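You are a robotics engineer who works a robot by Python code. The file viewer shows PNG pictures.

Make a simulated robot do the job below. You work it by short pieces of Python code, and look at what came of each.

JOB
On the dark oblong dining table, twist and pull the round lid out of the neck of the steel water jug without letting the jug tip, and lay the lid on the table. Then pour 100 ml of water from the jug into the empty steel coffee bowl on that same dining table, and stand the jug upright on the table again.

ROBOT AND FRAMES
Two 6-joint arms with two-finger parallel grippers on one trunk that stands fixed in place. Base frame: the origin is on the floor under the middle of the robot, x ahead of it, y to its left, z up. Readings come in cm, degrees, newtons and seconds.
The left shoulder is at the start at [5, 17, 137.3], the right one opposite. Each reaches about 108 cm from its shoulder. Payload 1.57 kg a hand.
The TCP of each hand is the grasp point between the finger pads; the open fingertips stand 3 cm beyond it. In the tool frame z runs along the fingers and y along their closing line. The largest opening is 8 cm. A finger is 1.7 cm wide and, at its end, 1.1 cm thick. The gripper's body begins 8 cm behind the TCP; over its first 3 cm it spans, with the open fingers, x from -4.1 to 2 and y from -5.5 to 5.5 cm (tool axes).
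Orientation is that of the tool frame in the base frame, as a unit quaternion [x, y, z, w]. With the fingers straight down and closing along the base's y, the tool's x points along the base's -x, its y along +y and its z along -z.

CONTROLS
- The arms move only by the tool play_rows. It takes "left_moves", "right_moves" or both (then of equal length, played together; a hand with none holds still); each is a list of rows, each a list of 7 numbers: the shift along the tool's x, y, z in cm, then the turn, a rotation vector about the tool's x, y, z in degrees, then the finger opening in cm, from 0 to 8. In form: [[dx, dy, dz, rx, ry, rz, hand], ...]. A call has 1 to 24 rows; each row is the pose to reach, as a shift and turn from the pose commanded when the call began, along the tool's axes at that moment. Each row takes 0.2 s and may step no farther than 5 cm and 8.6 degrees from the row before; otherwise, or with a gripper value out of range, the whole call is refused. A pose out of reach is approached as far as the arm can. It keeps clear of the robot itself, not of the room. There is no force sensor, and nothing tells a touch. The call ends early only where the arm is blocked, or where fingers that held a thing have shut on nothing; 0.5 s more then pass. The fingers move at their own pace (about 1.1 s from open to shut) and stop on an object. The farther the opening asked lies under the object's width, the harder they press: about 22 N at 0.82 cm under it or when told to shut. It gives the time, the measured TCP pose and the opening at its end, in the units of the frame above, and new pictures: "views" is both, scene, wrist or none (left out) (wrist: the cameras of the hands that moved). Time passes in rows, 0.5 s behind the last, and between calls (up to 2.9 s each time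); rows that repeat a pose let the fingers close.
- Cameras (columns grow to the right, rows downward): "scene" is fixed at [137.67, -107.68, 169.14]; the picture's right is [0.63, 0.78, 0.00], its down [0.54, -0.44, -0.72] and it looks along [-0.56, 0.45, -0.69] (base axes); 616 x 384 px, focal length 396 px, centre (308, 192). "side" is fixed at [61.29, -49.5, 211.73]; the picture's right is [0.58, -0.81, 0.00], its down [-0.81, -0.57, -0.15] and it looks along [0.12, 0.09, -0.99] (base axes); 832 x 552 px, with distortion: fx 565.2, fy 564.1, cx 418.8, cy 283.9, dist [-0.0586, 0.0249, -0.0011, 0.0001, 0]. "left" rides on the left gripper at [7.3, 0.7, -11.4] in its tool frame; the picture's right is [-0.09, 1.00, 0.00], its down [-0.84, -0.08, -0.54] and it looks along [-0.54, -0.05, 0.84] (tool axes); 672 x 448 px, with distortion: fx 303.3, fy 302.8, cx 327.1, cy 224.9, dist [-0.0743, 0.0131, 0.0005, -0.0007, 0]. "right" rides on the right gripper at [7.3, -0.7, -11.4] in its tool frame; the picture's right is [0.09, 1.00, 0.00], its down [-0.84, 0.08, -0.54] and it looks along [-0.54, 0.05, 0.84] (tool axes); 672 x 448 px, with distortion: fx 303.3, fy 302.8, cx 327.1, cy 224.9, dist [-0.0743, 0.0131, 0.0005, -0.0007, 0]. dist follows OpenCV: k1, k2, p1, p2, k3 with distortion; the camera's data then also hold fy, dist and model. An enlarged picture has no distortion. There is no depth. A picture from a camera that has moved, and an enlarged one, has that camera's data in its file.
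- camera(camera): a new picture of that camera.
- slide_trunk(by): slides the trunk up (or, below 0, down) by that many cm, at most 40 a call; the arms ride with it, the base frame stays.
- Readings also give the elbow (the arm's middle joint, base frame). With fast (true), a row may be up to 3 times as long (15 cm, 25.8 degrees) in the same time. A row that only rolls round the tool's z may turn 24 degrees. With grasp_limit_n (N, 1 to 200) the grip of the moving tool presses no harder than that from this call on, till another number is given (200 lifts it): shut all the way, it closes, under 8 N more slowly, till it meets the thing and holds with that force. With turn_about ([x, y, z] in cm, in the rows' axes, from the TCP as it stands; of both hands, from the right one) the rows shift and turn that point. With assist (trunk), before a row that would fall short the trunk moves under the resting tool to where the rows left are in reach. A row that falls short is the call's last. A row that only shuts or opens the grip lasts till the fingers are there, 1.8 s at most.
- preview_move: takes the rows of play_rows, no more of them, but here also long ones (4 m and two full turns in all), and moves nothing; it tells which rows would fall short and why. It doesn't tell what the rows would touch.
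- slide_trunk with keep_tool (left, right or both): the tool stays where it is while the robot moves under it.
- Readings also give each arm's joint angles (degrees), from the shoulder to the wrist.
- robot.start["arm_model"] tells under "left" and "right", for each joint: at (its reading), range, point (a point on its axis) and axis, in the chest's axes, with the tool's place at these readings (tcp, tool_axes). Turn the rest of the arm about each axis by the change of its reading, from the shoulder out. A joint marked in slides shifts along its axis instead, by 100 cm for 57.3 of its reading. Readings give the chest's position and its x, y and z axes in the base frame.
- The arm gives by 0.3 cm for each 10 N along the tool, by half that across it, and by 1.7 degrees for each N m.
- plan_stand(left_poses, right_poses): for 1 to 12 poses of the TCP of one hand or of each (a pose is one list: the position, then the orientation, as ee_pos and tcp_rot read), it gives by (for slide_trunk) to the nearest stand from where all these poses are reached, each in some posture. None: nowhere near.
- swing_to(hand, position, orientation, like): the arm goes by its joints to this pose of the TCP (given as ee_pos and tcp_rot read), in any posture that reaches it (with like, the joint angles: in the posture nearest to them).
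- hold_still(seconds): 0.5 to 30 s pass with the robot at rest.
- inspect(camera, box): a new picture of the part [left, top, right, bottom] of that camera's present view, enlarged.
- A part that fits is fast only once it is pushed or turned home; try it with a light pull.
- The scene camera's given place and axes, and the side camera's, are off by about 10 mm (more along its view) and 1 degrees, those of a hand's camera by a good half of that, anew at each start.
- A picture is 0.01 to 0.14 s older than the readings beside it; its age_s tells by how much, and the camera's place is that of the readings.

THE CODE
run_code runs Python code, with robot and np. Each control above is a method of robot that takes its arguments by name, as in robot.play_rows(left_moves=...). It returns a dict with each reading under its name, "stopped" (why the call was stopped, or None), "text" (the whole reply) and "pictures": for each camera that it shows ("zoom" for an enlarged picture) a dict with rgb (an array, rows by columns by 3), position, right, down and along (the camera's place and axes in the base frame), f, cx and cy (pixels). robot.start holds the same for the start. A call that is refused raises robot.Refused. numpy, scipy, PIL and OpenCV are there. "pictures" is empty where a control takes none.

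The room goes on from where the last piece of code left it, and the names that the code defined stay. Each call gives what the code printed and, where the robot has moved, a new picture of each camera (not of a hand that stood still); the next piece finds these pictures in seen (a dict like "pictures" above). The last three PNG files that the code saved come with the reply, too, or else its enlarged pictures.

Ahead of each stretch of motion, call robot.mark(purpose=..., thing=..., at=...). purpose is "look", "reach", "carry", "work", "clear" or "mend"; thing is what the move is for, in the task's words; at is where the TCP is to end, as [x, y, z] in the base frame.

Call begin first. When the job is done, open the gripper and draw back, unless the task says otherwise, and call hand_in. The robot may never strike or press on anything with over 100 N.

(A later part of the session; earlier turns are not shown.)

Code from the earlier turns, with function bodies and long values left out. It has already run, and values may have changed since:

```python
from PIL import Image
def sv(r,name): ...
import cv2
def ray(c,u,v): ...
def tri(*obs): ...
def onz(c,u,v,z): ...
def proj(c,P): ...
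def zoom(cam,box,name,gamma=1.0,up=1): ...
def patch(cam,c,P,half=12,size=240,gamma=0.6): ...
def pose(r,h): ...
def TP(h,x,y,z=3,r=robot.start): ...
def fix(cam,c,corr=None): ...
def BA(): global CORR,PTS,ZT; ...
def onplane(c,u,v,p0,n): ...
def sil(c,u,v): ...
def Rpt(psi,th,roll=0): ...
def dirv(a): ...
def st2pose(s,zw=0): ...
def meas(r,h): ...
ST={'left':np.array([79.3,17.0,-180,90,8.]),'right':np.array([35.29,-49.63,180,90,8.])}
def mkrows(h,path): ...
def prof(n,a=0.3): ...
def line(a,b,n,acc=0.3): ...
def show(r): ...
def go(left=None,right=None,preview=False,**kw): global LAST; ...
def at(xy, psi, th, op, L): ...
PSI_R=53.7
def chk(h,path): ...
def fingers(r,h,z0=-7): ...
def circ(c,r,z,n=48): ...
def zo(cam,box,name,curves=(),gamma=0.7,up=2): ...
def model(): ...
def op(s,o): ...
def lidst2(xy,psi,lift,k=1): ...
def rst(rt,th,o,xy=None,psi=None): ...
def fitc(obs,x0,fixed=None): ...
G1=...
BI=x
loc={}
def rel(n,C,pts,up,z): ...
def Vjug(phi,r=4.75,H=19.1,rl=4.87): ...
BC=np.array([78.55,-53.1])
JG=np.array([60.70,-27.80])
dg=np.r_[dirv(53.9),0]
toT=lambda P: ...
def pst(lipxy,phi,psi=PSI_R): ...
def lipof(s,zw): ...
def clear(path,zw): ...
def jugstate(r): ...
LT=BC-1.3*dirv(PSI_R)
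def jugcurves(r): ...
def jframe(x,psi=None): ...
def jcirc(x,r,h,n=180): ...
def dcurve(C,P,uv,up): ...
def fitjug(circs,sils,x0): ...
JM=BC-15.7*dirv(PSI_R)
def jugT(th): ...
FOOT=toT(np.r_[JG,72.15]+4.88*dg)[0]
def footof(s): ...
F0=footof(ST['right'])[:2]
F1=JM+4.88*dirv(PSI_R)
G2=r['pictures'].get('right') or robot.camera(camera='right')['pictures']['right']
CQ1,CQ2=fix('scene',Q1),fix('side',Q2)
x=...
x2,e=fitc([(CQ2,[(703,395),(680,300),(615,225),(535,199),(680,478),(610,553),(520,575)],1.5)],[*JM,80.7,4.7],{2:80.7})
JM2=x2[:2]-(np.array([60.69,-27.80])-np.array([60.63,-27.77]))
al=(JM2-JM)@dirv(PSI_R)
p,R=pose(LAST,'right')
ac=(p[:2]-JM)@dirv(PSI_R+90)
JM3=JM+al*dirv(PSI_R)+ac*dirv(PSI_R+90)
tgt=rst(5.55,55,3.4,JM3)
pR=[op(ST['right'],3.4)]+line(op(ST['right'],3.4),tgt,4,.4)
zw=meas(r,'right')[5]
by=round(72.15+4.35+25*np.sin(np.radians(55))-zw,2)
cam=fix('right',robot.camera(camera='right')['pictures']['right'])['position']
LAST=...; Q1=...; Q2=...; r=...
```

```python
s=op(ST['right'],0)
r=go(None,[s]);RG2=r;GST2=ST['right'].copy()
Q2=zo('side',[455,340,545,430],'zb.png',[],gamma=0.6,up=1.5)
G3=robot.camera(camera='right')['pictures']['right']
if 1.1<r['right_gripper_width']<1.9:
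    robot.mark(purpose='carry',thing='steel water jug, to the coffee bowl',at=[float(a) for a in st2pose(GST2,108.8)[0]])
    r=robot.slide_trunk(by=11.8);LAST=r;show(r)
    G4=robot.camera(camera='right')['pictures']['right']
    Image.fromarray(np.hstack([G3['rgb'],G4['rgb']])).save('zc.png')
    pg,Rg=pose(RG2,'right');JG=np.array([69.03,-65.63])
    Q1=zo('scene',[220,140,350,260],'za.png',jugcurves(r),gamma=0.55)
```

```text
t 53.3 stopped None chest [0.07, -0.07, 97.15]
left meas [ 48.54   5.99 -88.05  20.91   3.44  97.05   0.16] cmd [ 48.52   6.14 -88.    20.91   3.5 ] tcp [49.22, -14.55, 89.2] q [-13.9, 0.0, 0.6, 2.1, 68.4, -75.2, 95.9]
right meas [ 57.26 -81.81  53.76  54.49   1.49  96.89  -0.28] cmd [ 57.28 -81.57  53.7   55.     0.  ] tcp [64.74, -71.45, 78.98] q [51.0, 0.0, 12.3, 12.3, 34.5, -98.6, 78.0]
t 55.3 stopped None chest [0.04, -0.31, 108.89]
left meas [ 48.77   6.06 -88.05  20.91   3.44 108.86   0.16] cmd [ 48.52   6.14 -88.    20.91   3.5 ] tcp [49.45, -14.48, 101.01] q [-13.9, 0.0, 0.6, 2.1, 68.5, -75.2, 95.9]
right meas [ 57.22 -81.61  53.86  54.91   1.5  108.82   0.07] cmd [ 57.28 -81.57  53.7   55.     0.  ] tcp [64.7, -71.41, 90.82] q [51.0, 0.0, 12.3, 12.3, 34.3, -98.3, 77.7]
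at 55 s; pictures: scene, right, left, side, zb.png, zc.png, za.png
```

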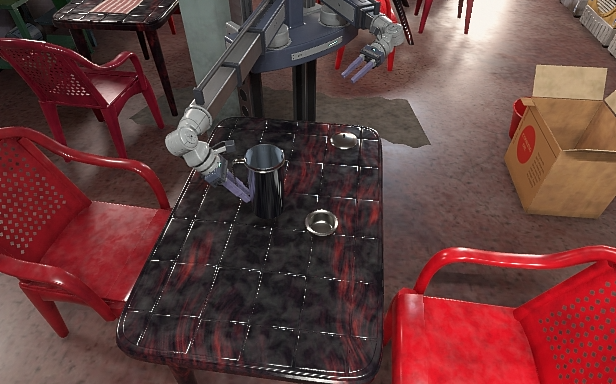

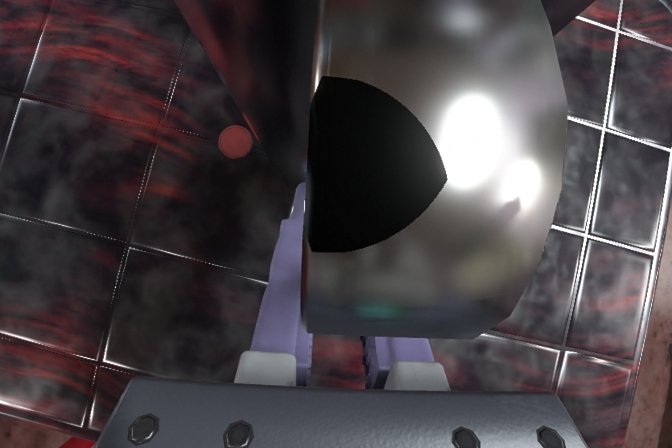

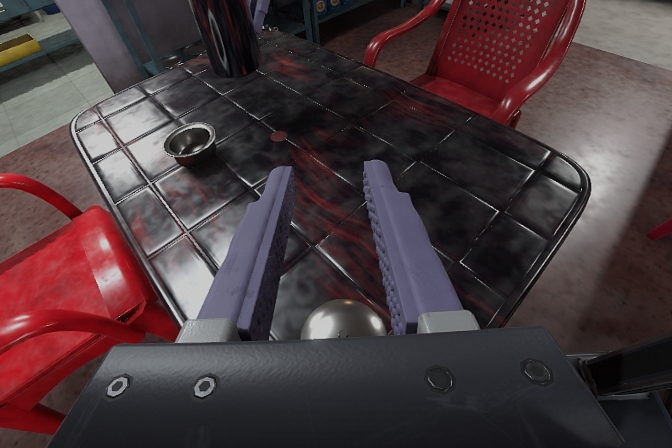

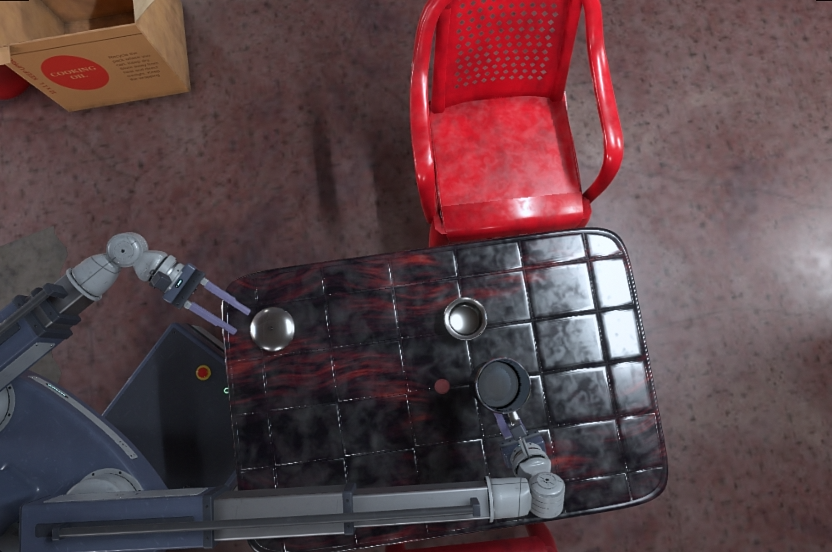

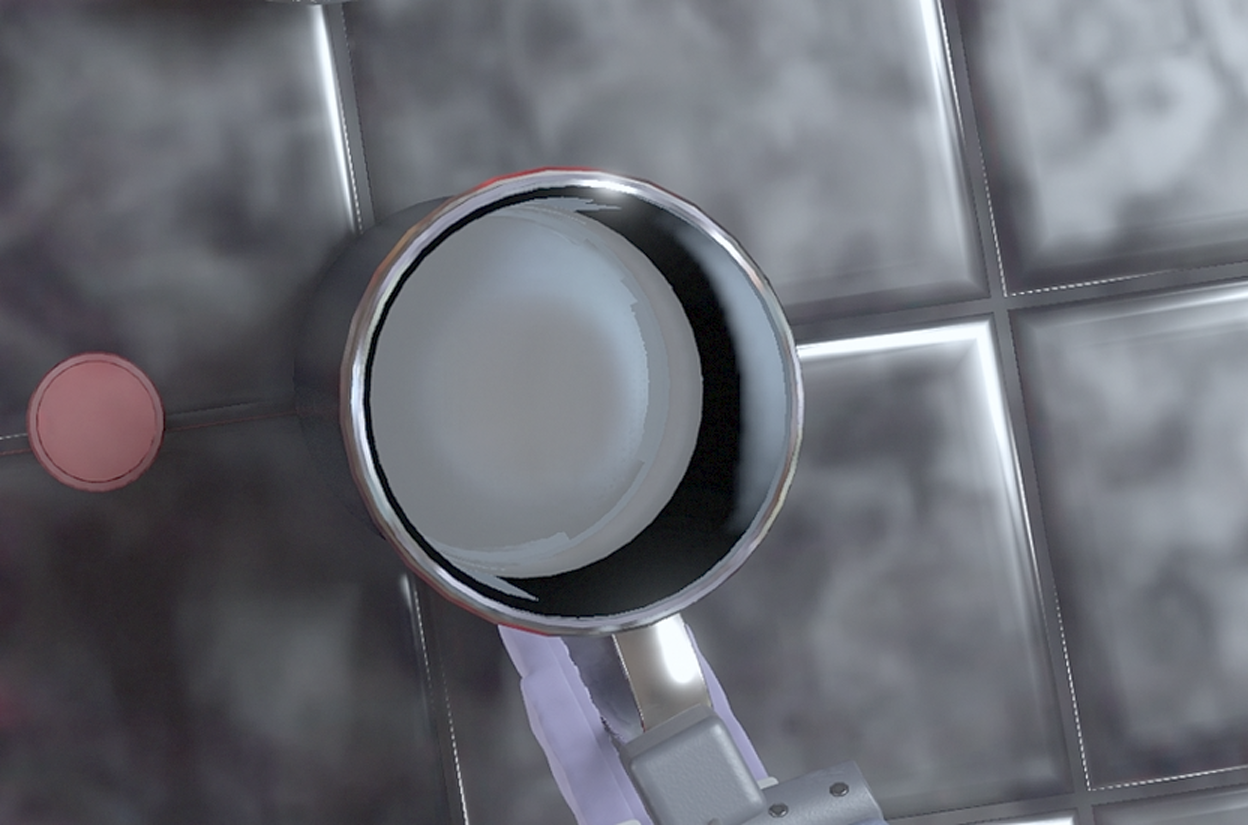

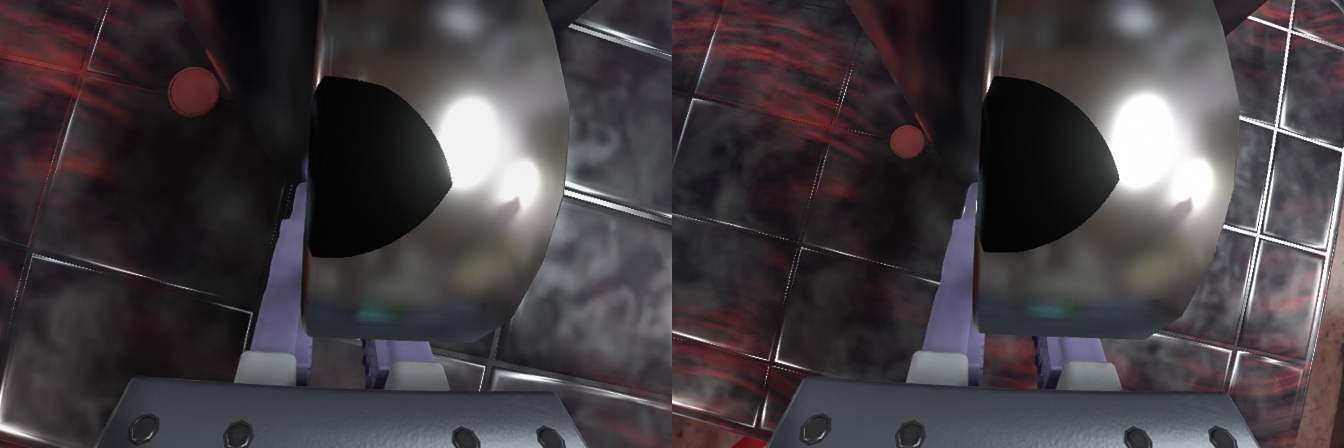

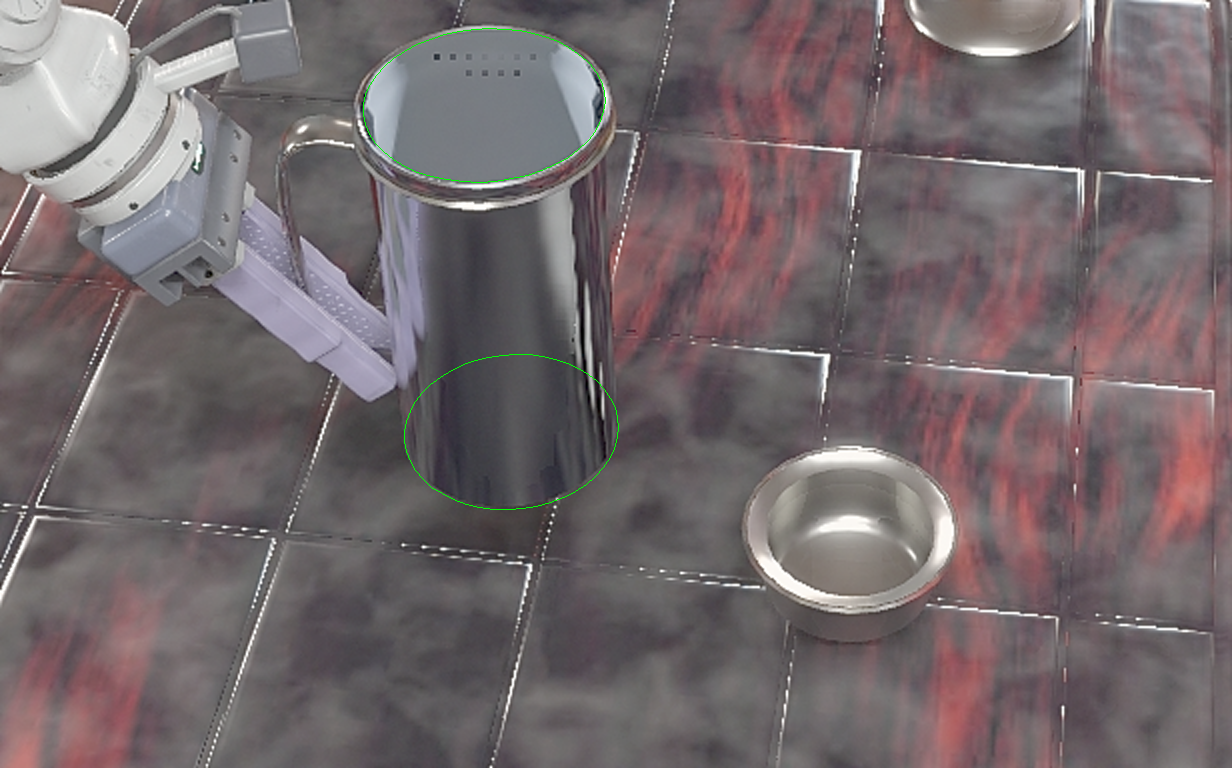

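```python
WREF=Q2
x,e=fitc([(fix('side',Q2),[(364,400),(426,248),(574,186),(726,250),(789,402),(724,555),(574,617),(426,552)],1.5)],[*JM,91.4,4.87],{2:91.4});print('rim',x,e)
JG=x[:2].copy();dg=np.r_[dirv(53.7),0]
LIP=toT(np.r_[JG,91.4]+5.0*dg)[0];print('lip in tool',LIP)
BODY=np.vstack([toT(circ(JG,4.9,z,24)) for z in np.linspace(72.12,91.4,12)]);AX=Rg.T@[0,0,1]
def pst(lipxy,phi,psi=PSI_R):
    s=np.array([0,0,psi,54.5+phi,0.]);p,R=st2pose(s);s[:2]=np.array(lipxy)-(p+R@LIP)[:2];return s
L0=lipof(ST['right'],108.8)[:2]
pR=[pst(L0+(LT-L0)*k,0.5+61.5*k) for k in prof(20,.4)]
chk('right',pR);clear(pR,108.8);print(lipof(pR[-1],108.8))
robot.mark(purpose='work',thing='pour 100 ml of water from the jug into the coffee bowl',at=[float(a) for a in st2pose(pst(LT,68.5),108.8)[0]])
r=go(None,pR);jugstate(r)
P1=zo('scene',[245,150,365,250],'za.png',jugcurves(r),gamma=0.55)
P3=zo('left',[80,0,320,180],'zb.png',jugcurves(r),gamma=0.55)
```

```text
rim [ 68.95 -65.57  91.4    4.88] 0.057
lip in tool [17.17 -0.14 -3.  ]
right reach 80.7 83.1 bend 89.6 98.2
table [11.47 10.94 10.1   9.03  7.81  6.54  5.31  4.21  3.29  2.56  2.02  1.68  1.54  1.6   1.81  2.12  2.47  2.77  2.98  3.05]
bowl [9.12 8.86 8.53 8.26 8.18 8.38 8.65 8.72 8.58 8.28 7.86 7.4  6.81 6.33 5.87 5.5  5.26 5.11 5.03 5.01]
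[ 77.78 -54.15  84.14]
t 59.5 stopped None chest [0.06, -0.28, 108.89]
left meas [ 48.79   6.08 -88.03  20.8    3.44 108.83   0.28] cmd [ 48.52   6.14 -88.    20.91   3.5 ] tcp [49.46, -14.47, 101.02] q [-13.9, 0.0, 0.6, 2.1, 68.5, -75.2, 95.9]
right meas [ 73.92 -59.96  53.54 116.42   1.49 108.76  -0.26] cmd [ 73.82 -59.79  53.7  116.5    0.  ] tcp [68.03, -67.78, 89.06] q [31.8, 0.0, 11.8, 11.8, -26.5, -92.2, 94.1]
tilt 61.93 lip [ 77.83 -54.24  84.11] along -1.34 across -0.09 low 3.00
at 60 s; pictures: scene, right, side, za.png, zb.png
```

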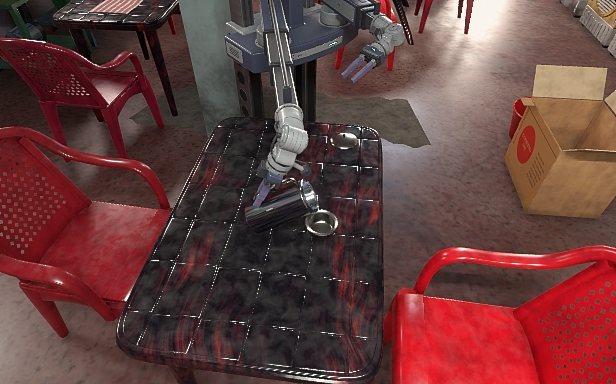

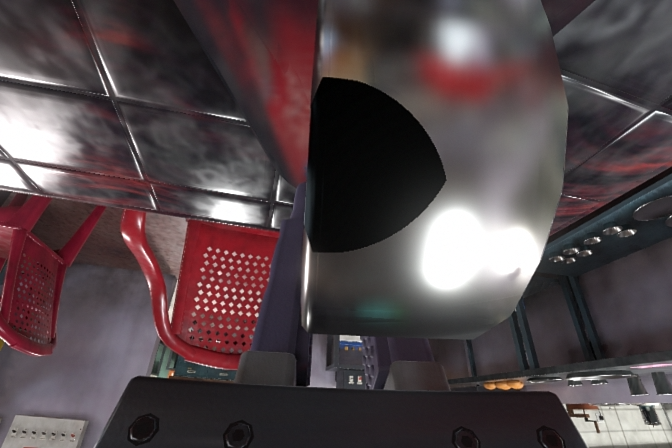

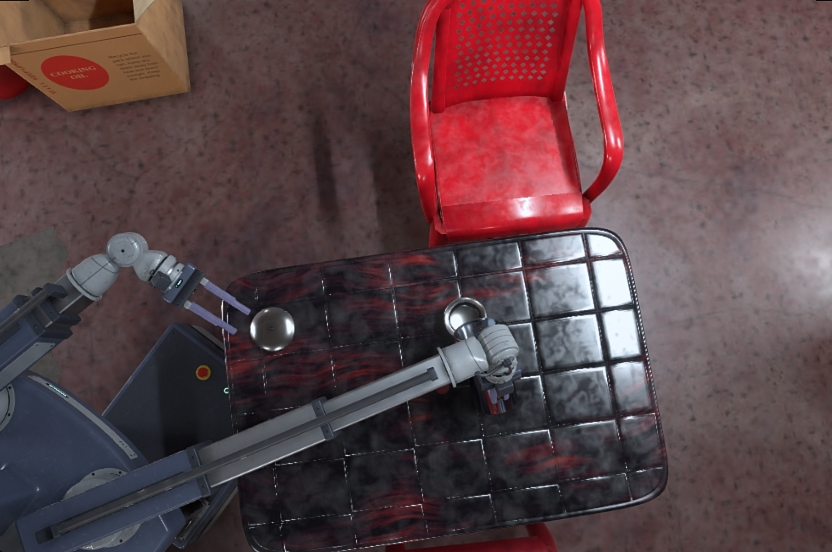

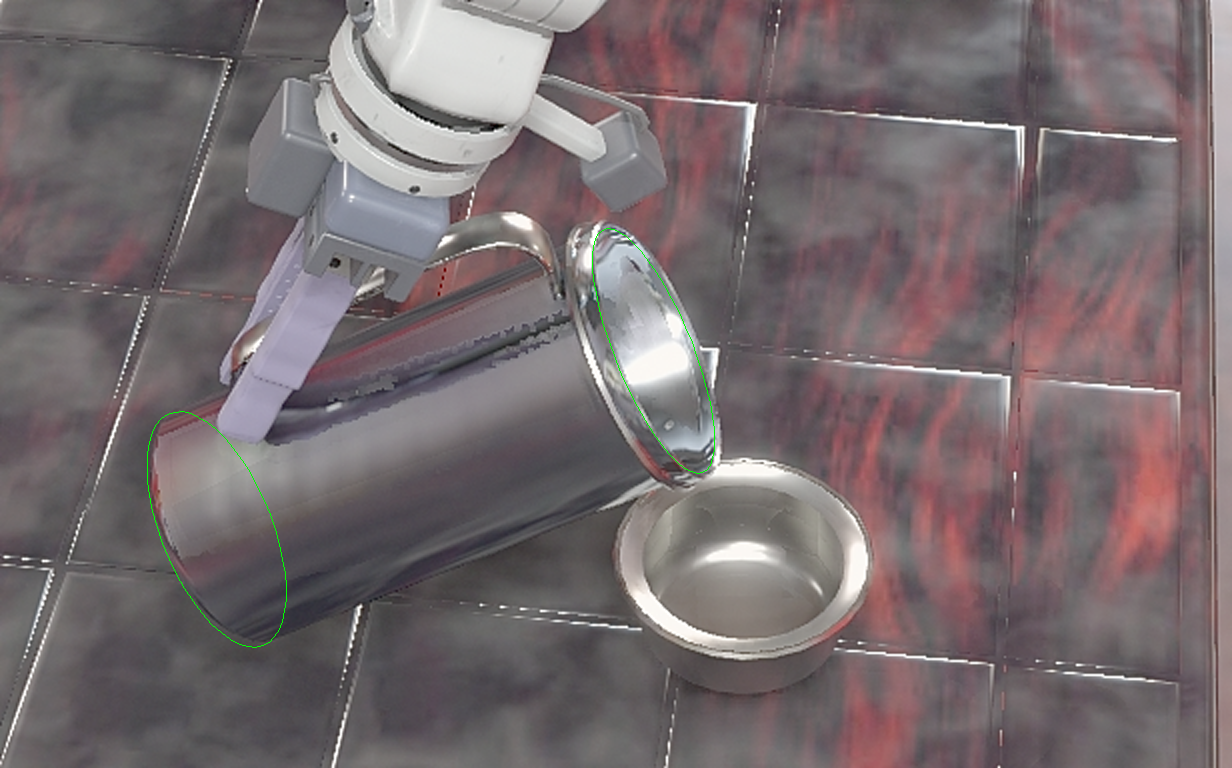

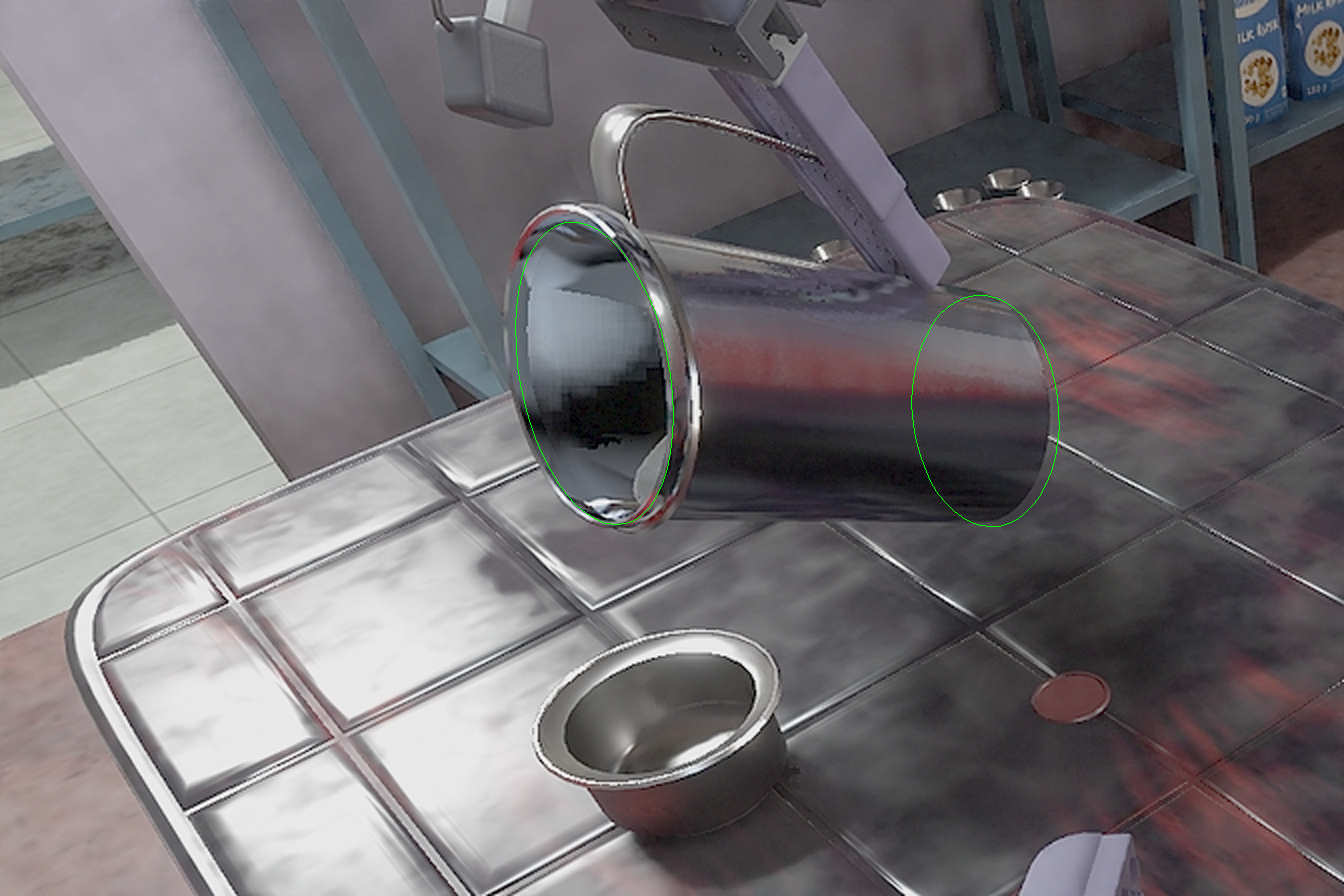

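```python
E1=zo('scene',[296,192,350,242],'za.png',[],gamma=0.7)
E2=zo('left',[160,80,230,170],'zb.png',[],gamma=0.6)
E3=zo('side',[435,290,505,355],'zc.png',[],gamma=0.7,up=1.3)
```

```text
at 60 s; pictures: za.png, zb.png, zc.png
```

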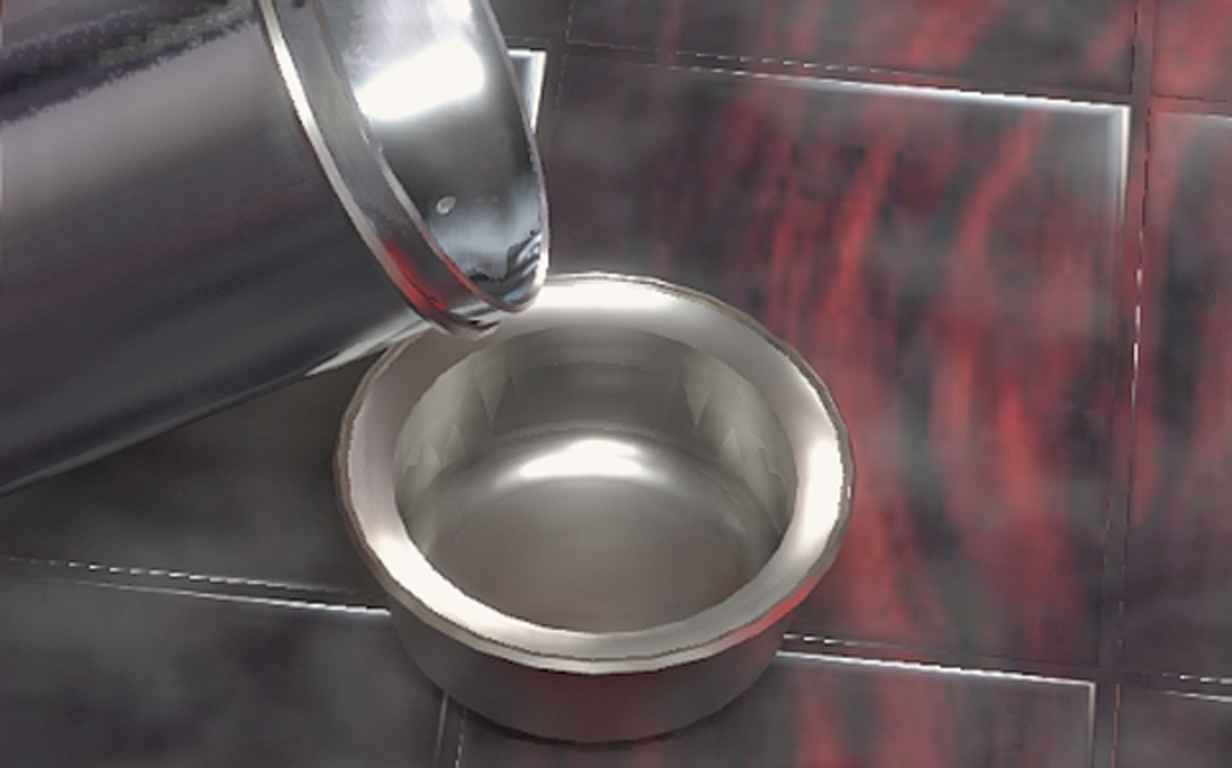

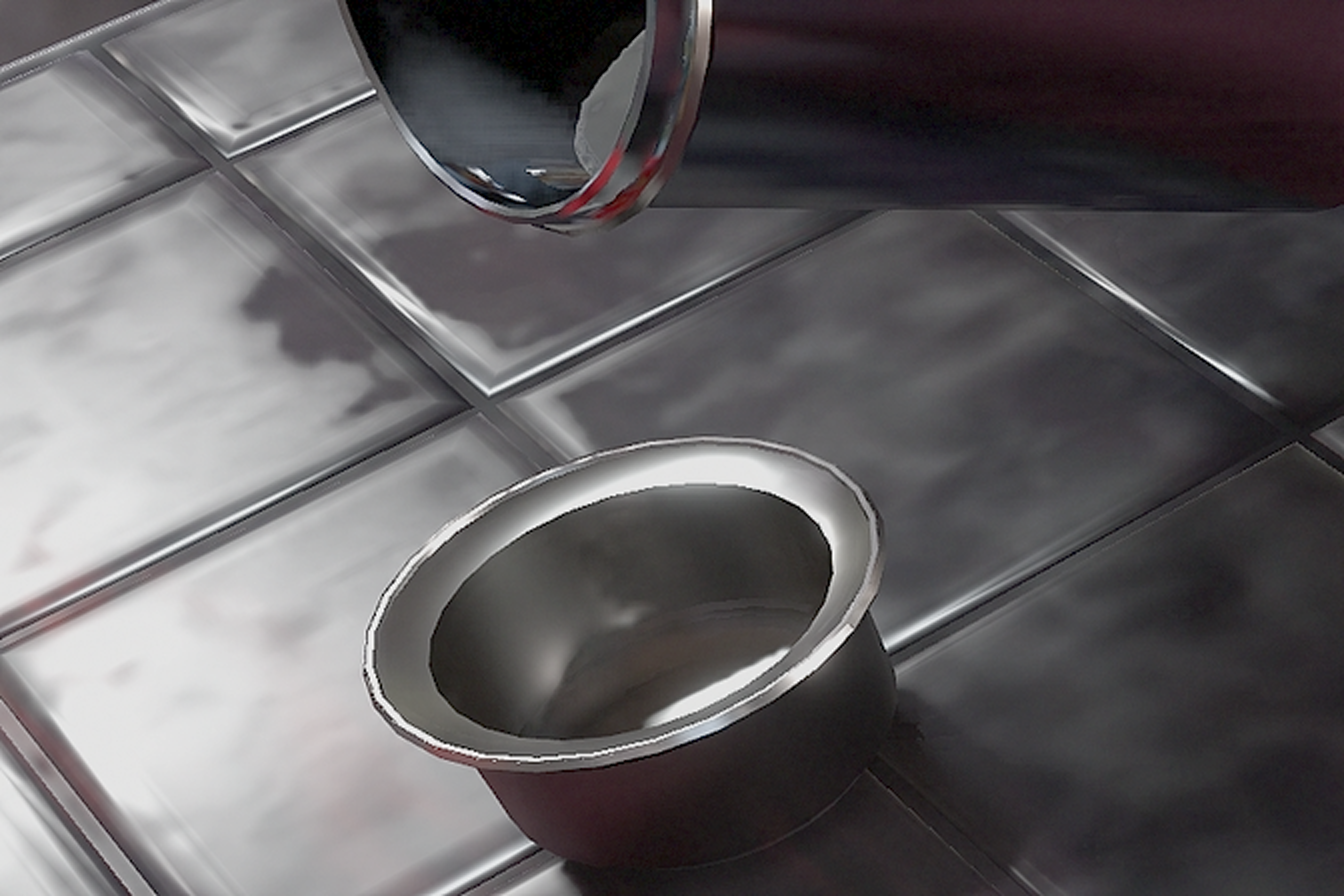

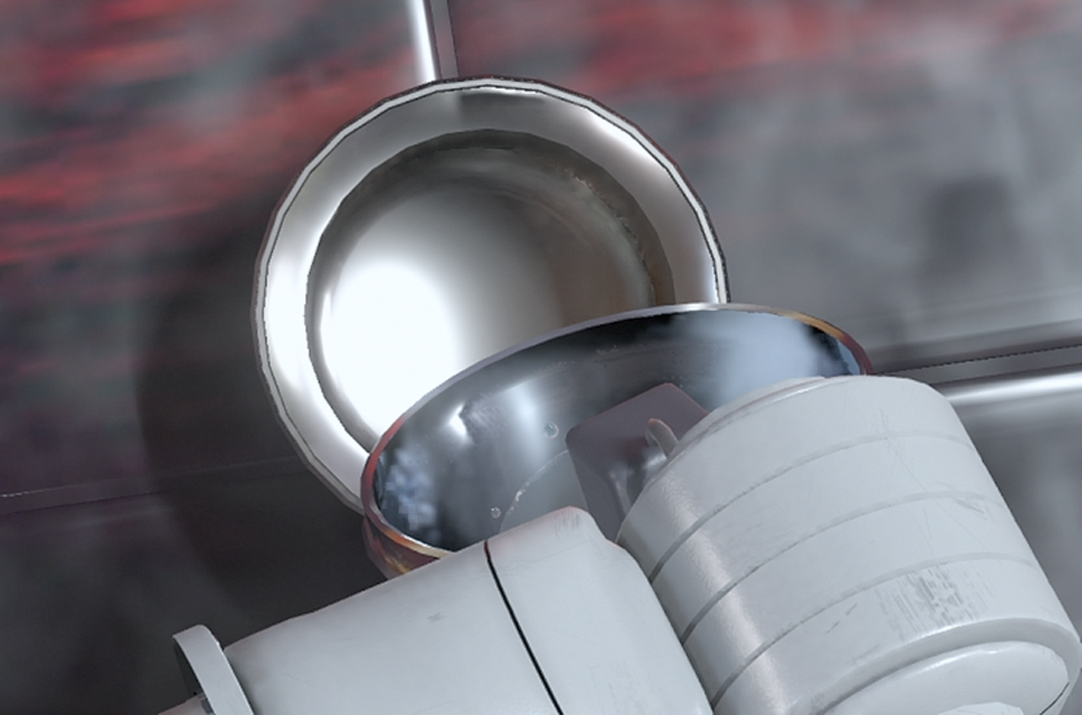

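```python
def snap(cam,box):
    r=robot.inspect(camera=cam,box=box);p=r['pictures'];p=p[list(p.keys())[0]];p=dict(p);p['t']=r.get('time_s');return p
def g(im,ga=0.65): return (255*(im/255.)**ga).astype(np.uint8)
pR=[pst(LT,62+6*k) for k in prof(7,.4)]
r=go(None,pR);jugstate(r)
F=[snap('left',[160,80,230,170]),snap('scene',[296,192,350,242]),snap('side',[435,290,505,355])]
print([f['t'] for f in F])
for f,n in zip(F,('za','zb','zc')): Image.fromarray(cv2.resize(g(f['rgb']),None,fx=2,fy=2,interpolation=cv2.INTER_CUBIC) if n!='zc' else g(f['rgb'])).save(n+'.png')
```

```text
t 62.1 stopped None chest [0.06, -0.27, 108.89]
left meas [ 48.75   6.08 -87.93  20.8    3.44 108.83   0.15] cmd [ 48.52   6.14 -88.    20.91   3.5 ] tcp [49.47, -14.47, 101.02] q [-13.9, 0.0, 0.6, 2.1, 68.5, -75.2, 95.9]
right meas [ 75.61 -57.69  53.58 122.78   1.49 108.61  -0.29] cmd [ 75.36 -57.68  53.7  122.5    0.  ] tcp [68.46, -67.22, 90.11] q [29.9, 0.0, 11.8, 11.8, -32.6, -93.7, 95.3]
tilt 68.29 lip [ 77.85 -54.19  83.34] along -1.29 across -0.08 low 4.18
[None, None, None]
at 64 s; pictures: scene, right, side, za.png, zb.png, zc.png
```

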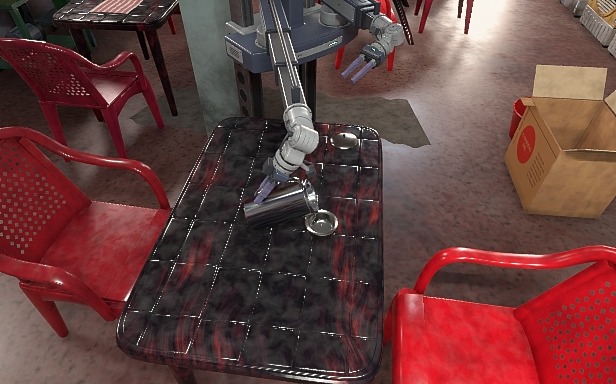

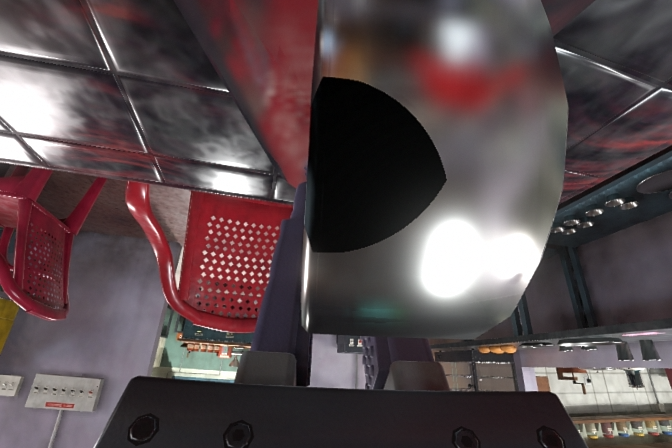

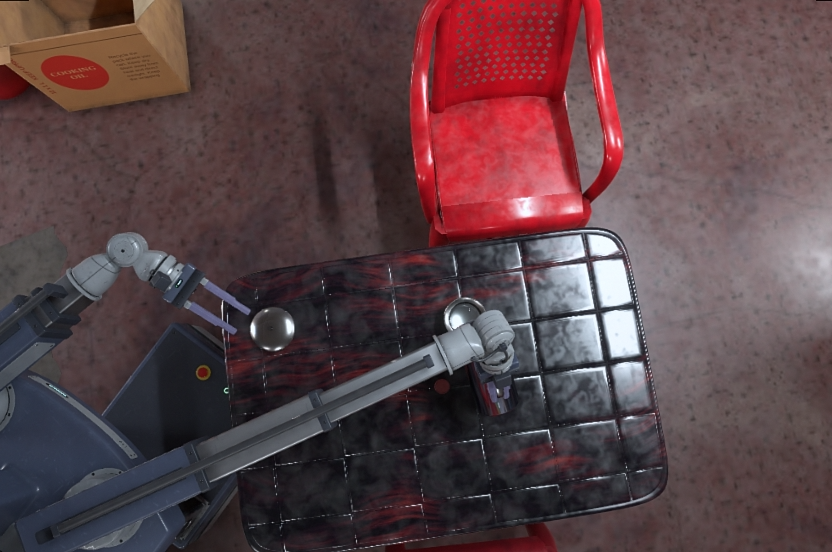

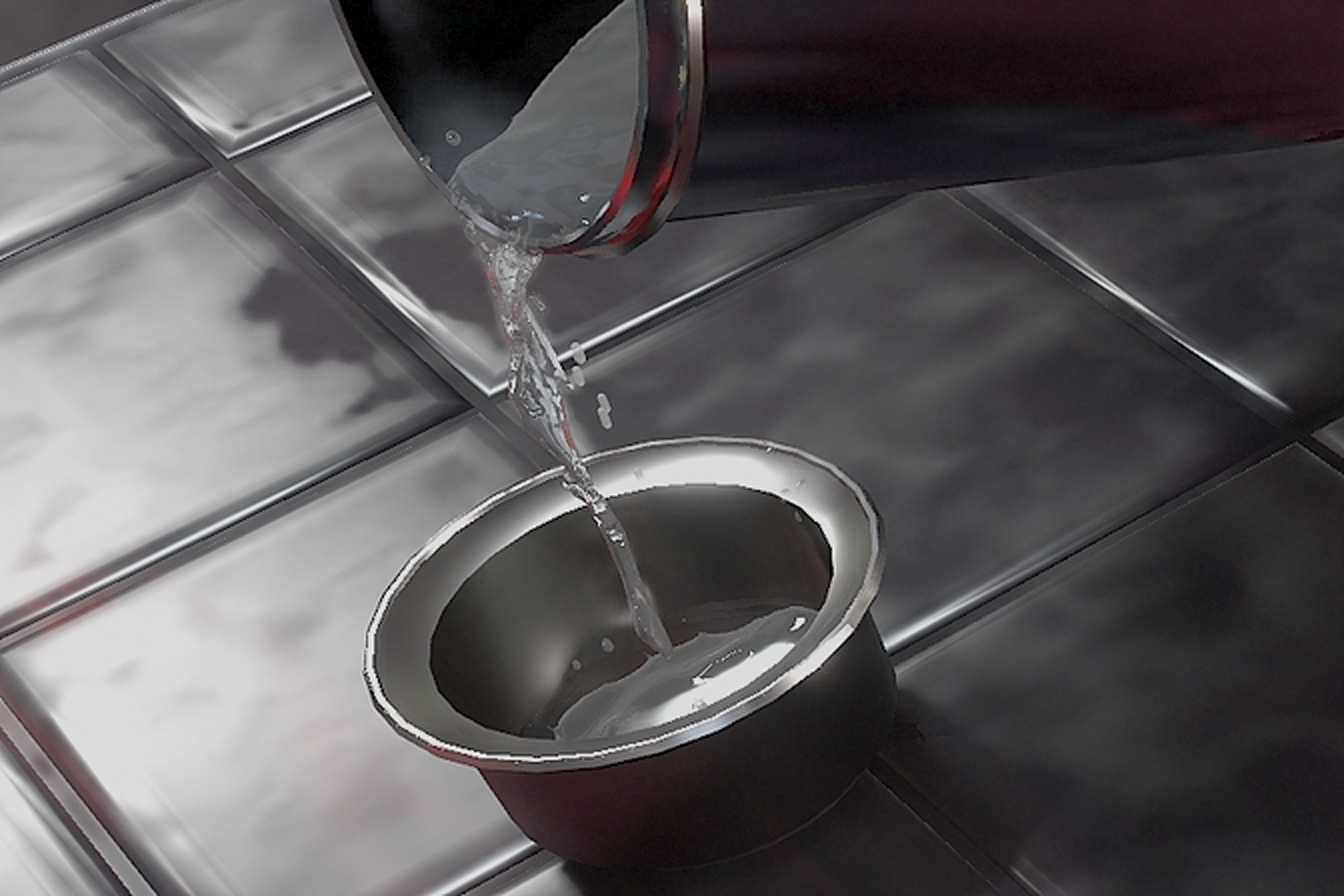

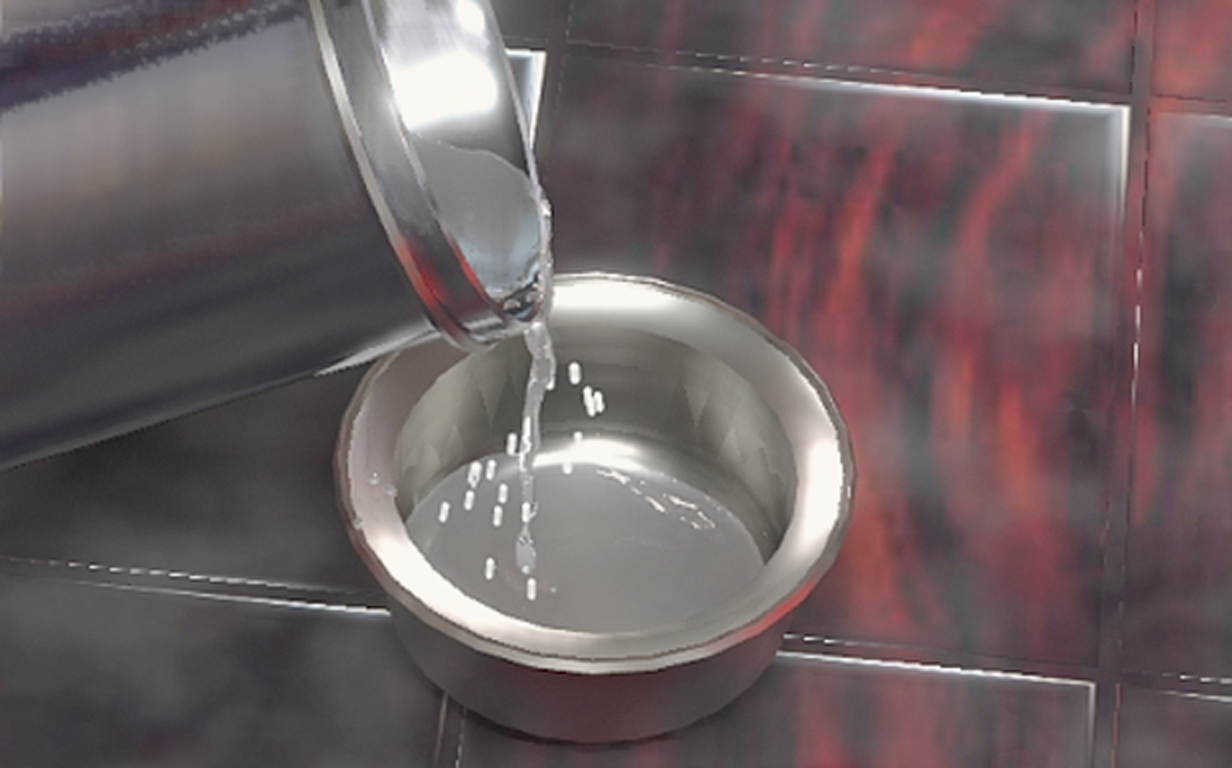

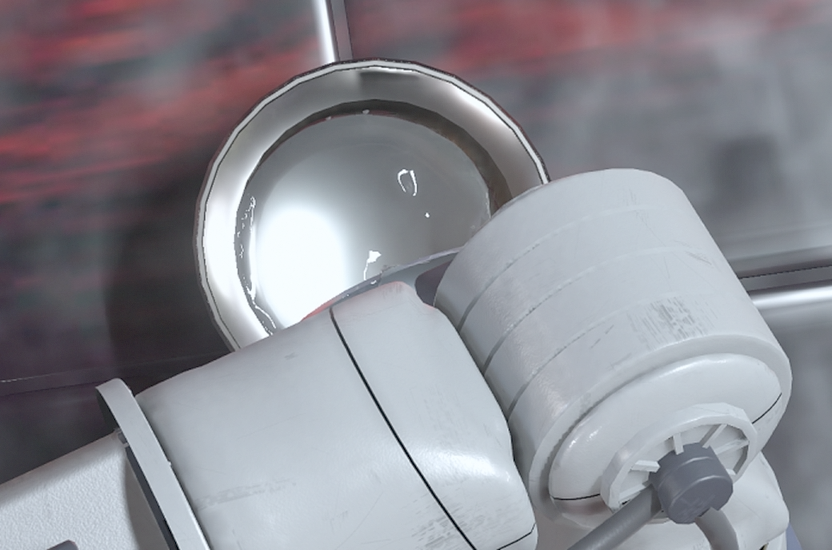

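```python
inl=[(430,660),(450,598),(520,535),(600,499),(695,484),(790,503),(832,565),(800,638),(720,698),(640,728),(545,738),(460,714)]
loc['l'],e=fitc([(fix('left',E2),inl,2)],BI,{2:76.18});print(loc['l'],e)
def arcs(cam,n,zs):
    c=loc[n][:2];v=c-(E2 if cam=='left' else E1)['position'][:2];a0=np.arctan2(v[1],v[0])
    out=[]
    for z in zs:
        for o in(-.6,0,.6):
            a=a0+o+np.linspace(-.05,.05,5);out.append(np.stack([c[0]+4.05*np.cos(a),c[1]+4.05*np.sin(a),np.full(5,z)],1))
    return out
def look():
    global LA,LB
    LA=zo('left',[165,95,235,170],'za.png',arcs('left','l',(73,73.5,74,74.5,76.18)),gamma=0.65)
    LB=zo('scene',[296,196,350,242],'zb.png',arcs('scene','c',(73,73.5,74,74.5,76.18)),gamma=0.8)
look()
```

```text
[ 78.76 -53.27  76.18   4.07] 0.055
at 70 s; pictures: za.png, zb.png
```

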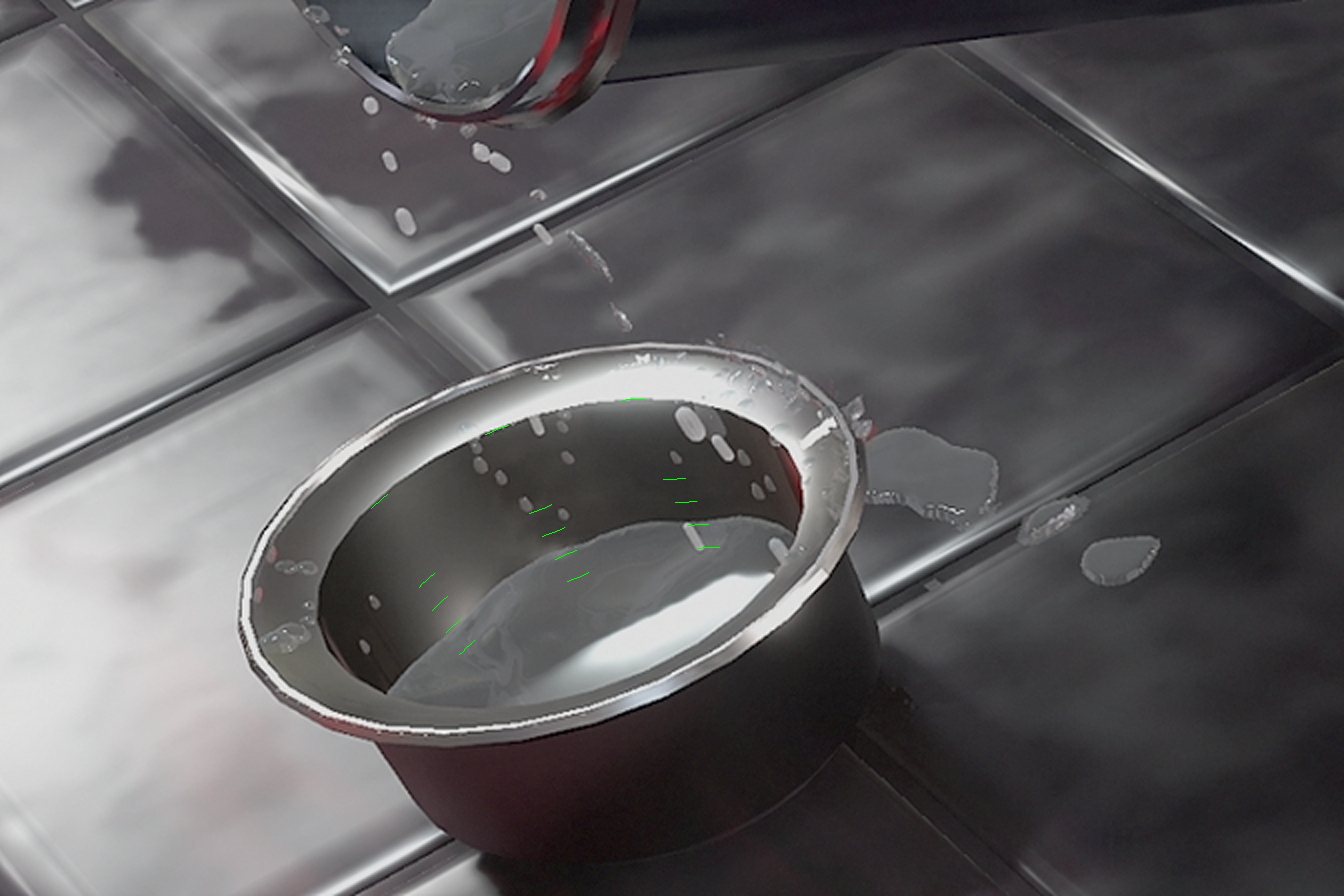

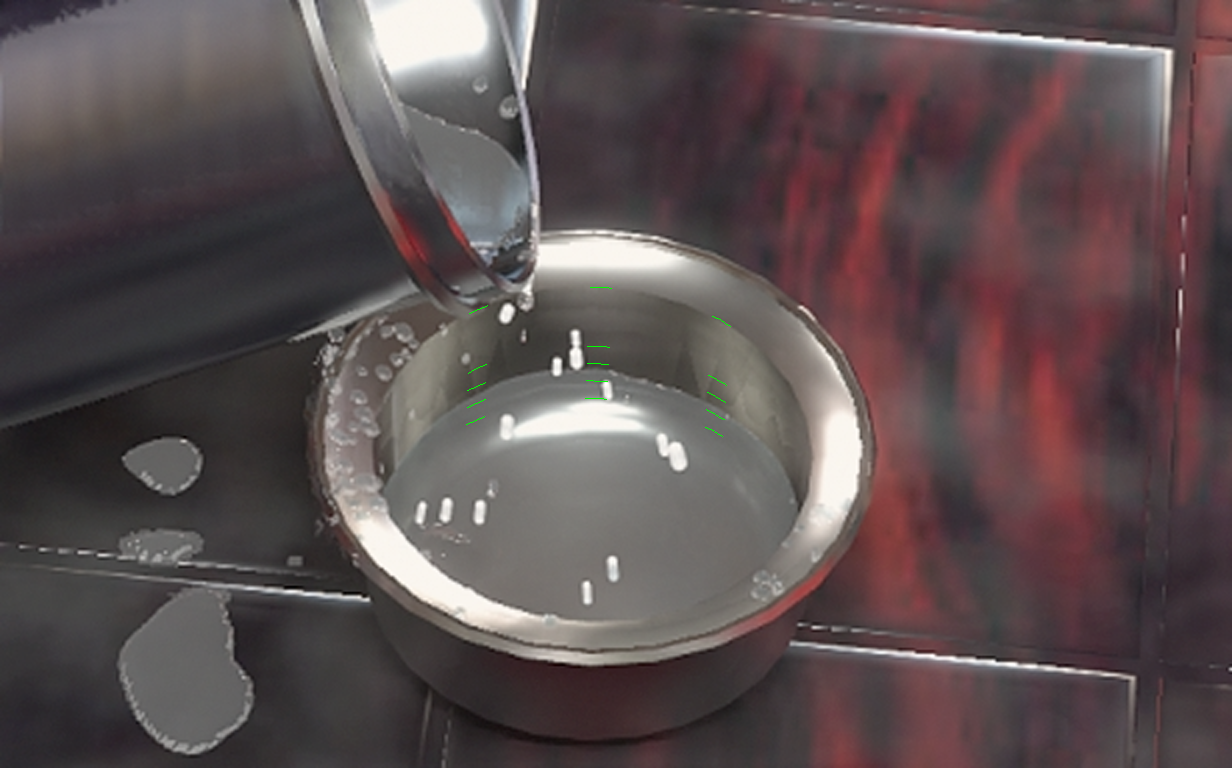

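```python
LT2=BC+0.7*dirv(PSI_R)
pR=[pst(LT+(LT2-LT)*k,68+2.2*k) for k in prof(5,.5)]
pR+=[pst(LT2,70.2+0.1*i) for i in (1,2,3)]
pR+=[pst(LT2,70.5-8.5*k) for k in prof(4,.4)]
r=go(None,pR);jugstate(r)
look()
```

```text
t 76.0 stopped None chest [0.06, -0.26, 108.89]
left meas [ 48.75   6.1  -87.93  20.8    3.44 108.83   0.15] cmd [ 48.52   6.14 -88.    20.91   3.5 ] tcp [49.47, -14.45, 101.02] q [-13.9, 0.0, 0.6, 2.1, 68.5, -75.2, 95.9]
right meas [ 75.27 -57.97  53.59 117.15   1.49 108.75   0.15] cmd [ 75.   -58.17  53.7  116.5    0.  ] tcp [69.35, -66.08, 89.17] q [30.2, 0.0, 11.8, 11.8, -27.0, -92.7, 95.7]
tilt 62.67 lip [ 79.13 -52.6   84.01] along 0.74 across -0.17 low 3.12
at 77 s; pictures: scene, right, side, za.png, zb.png
```

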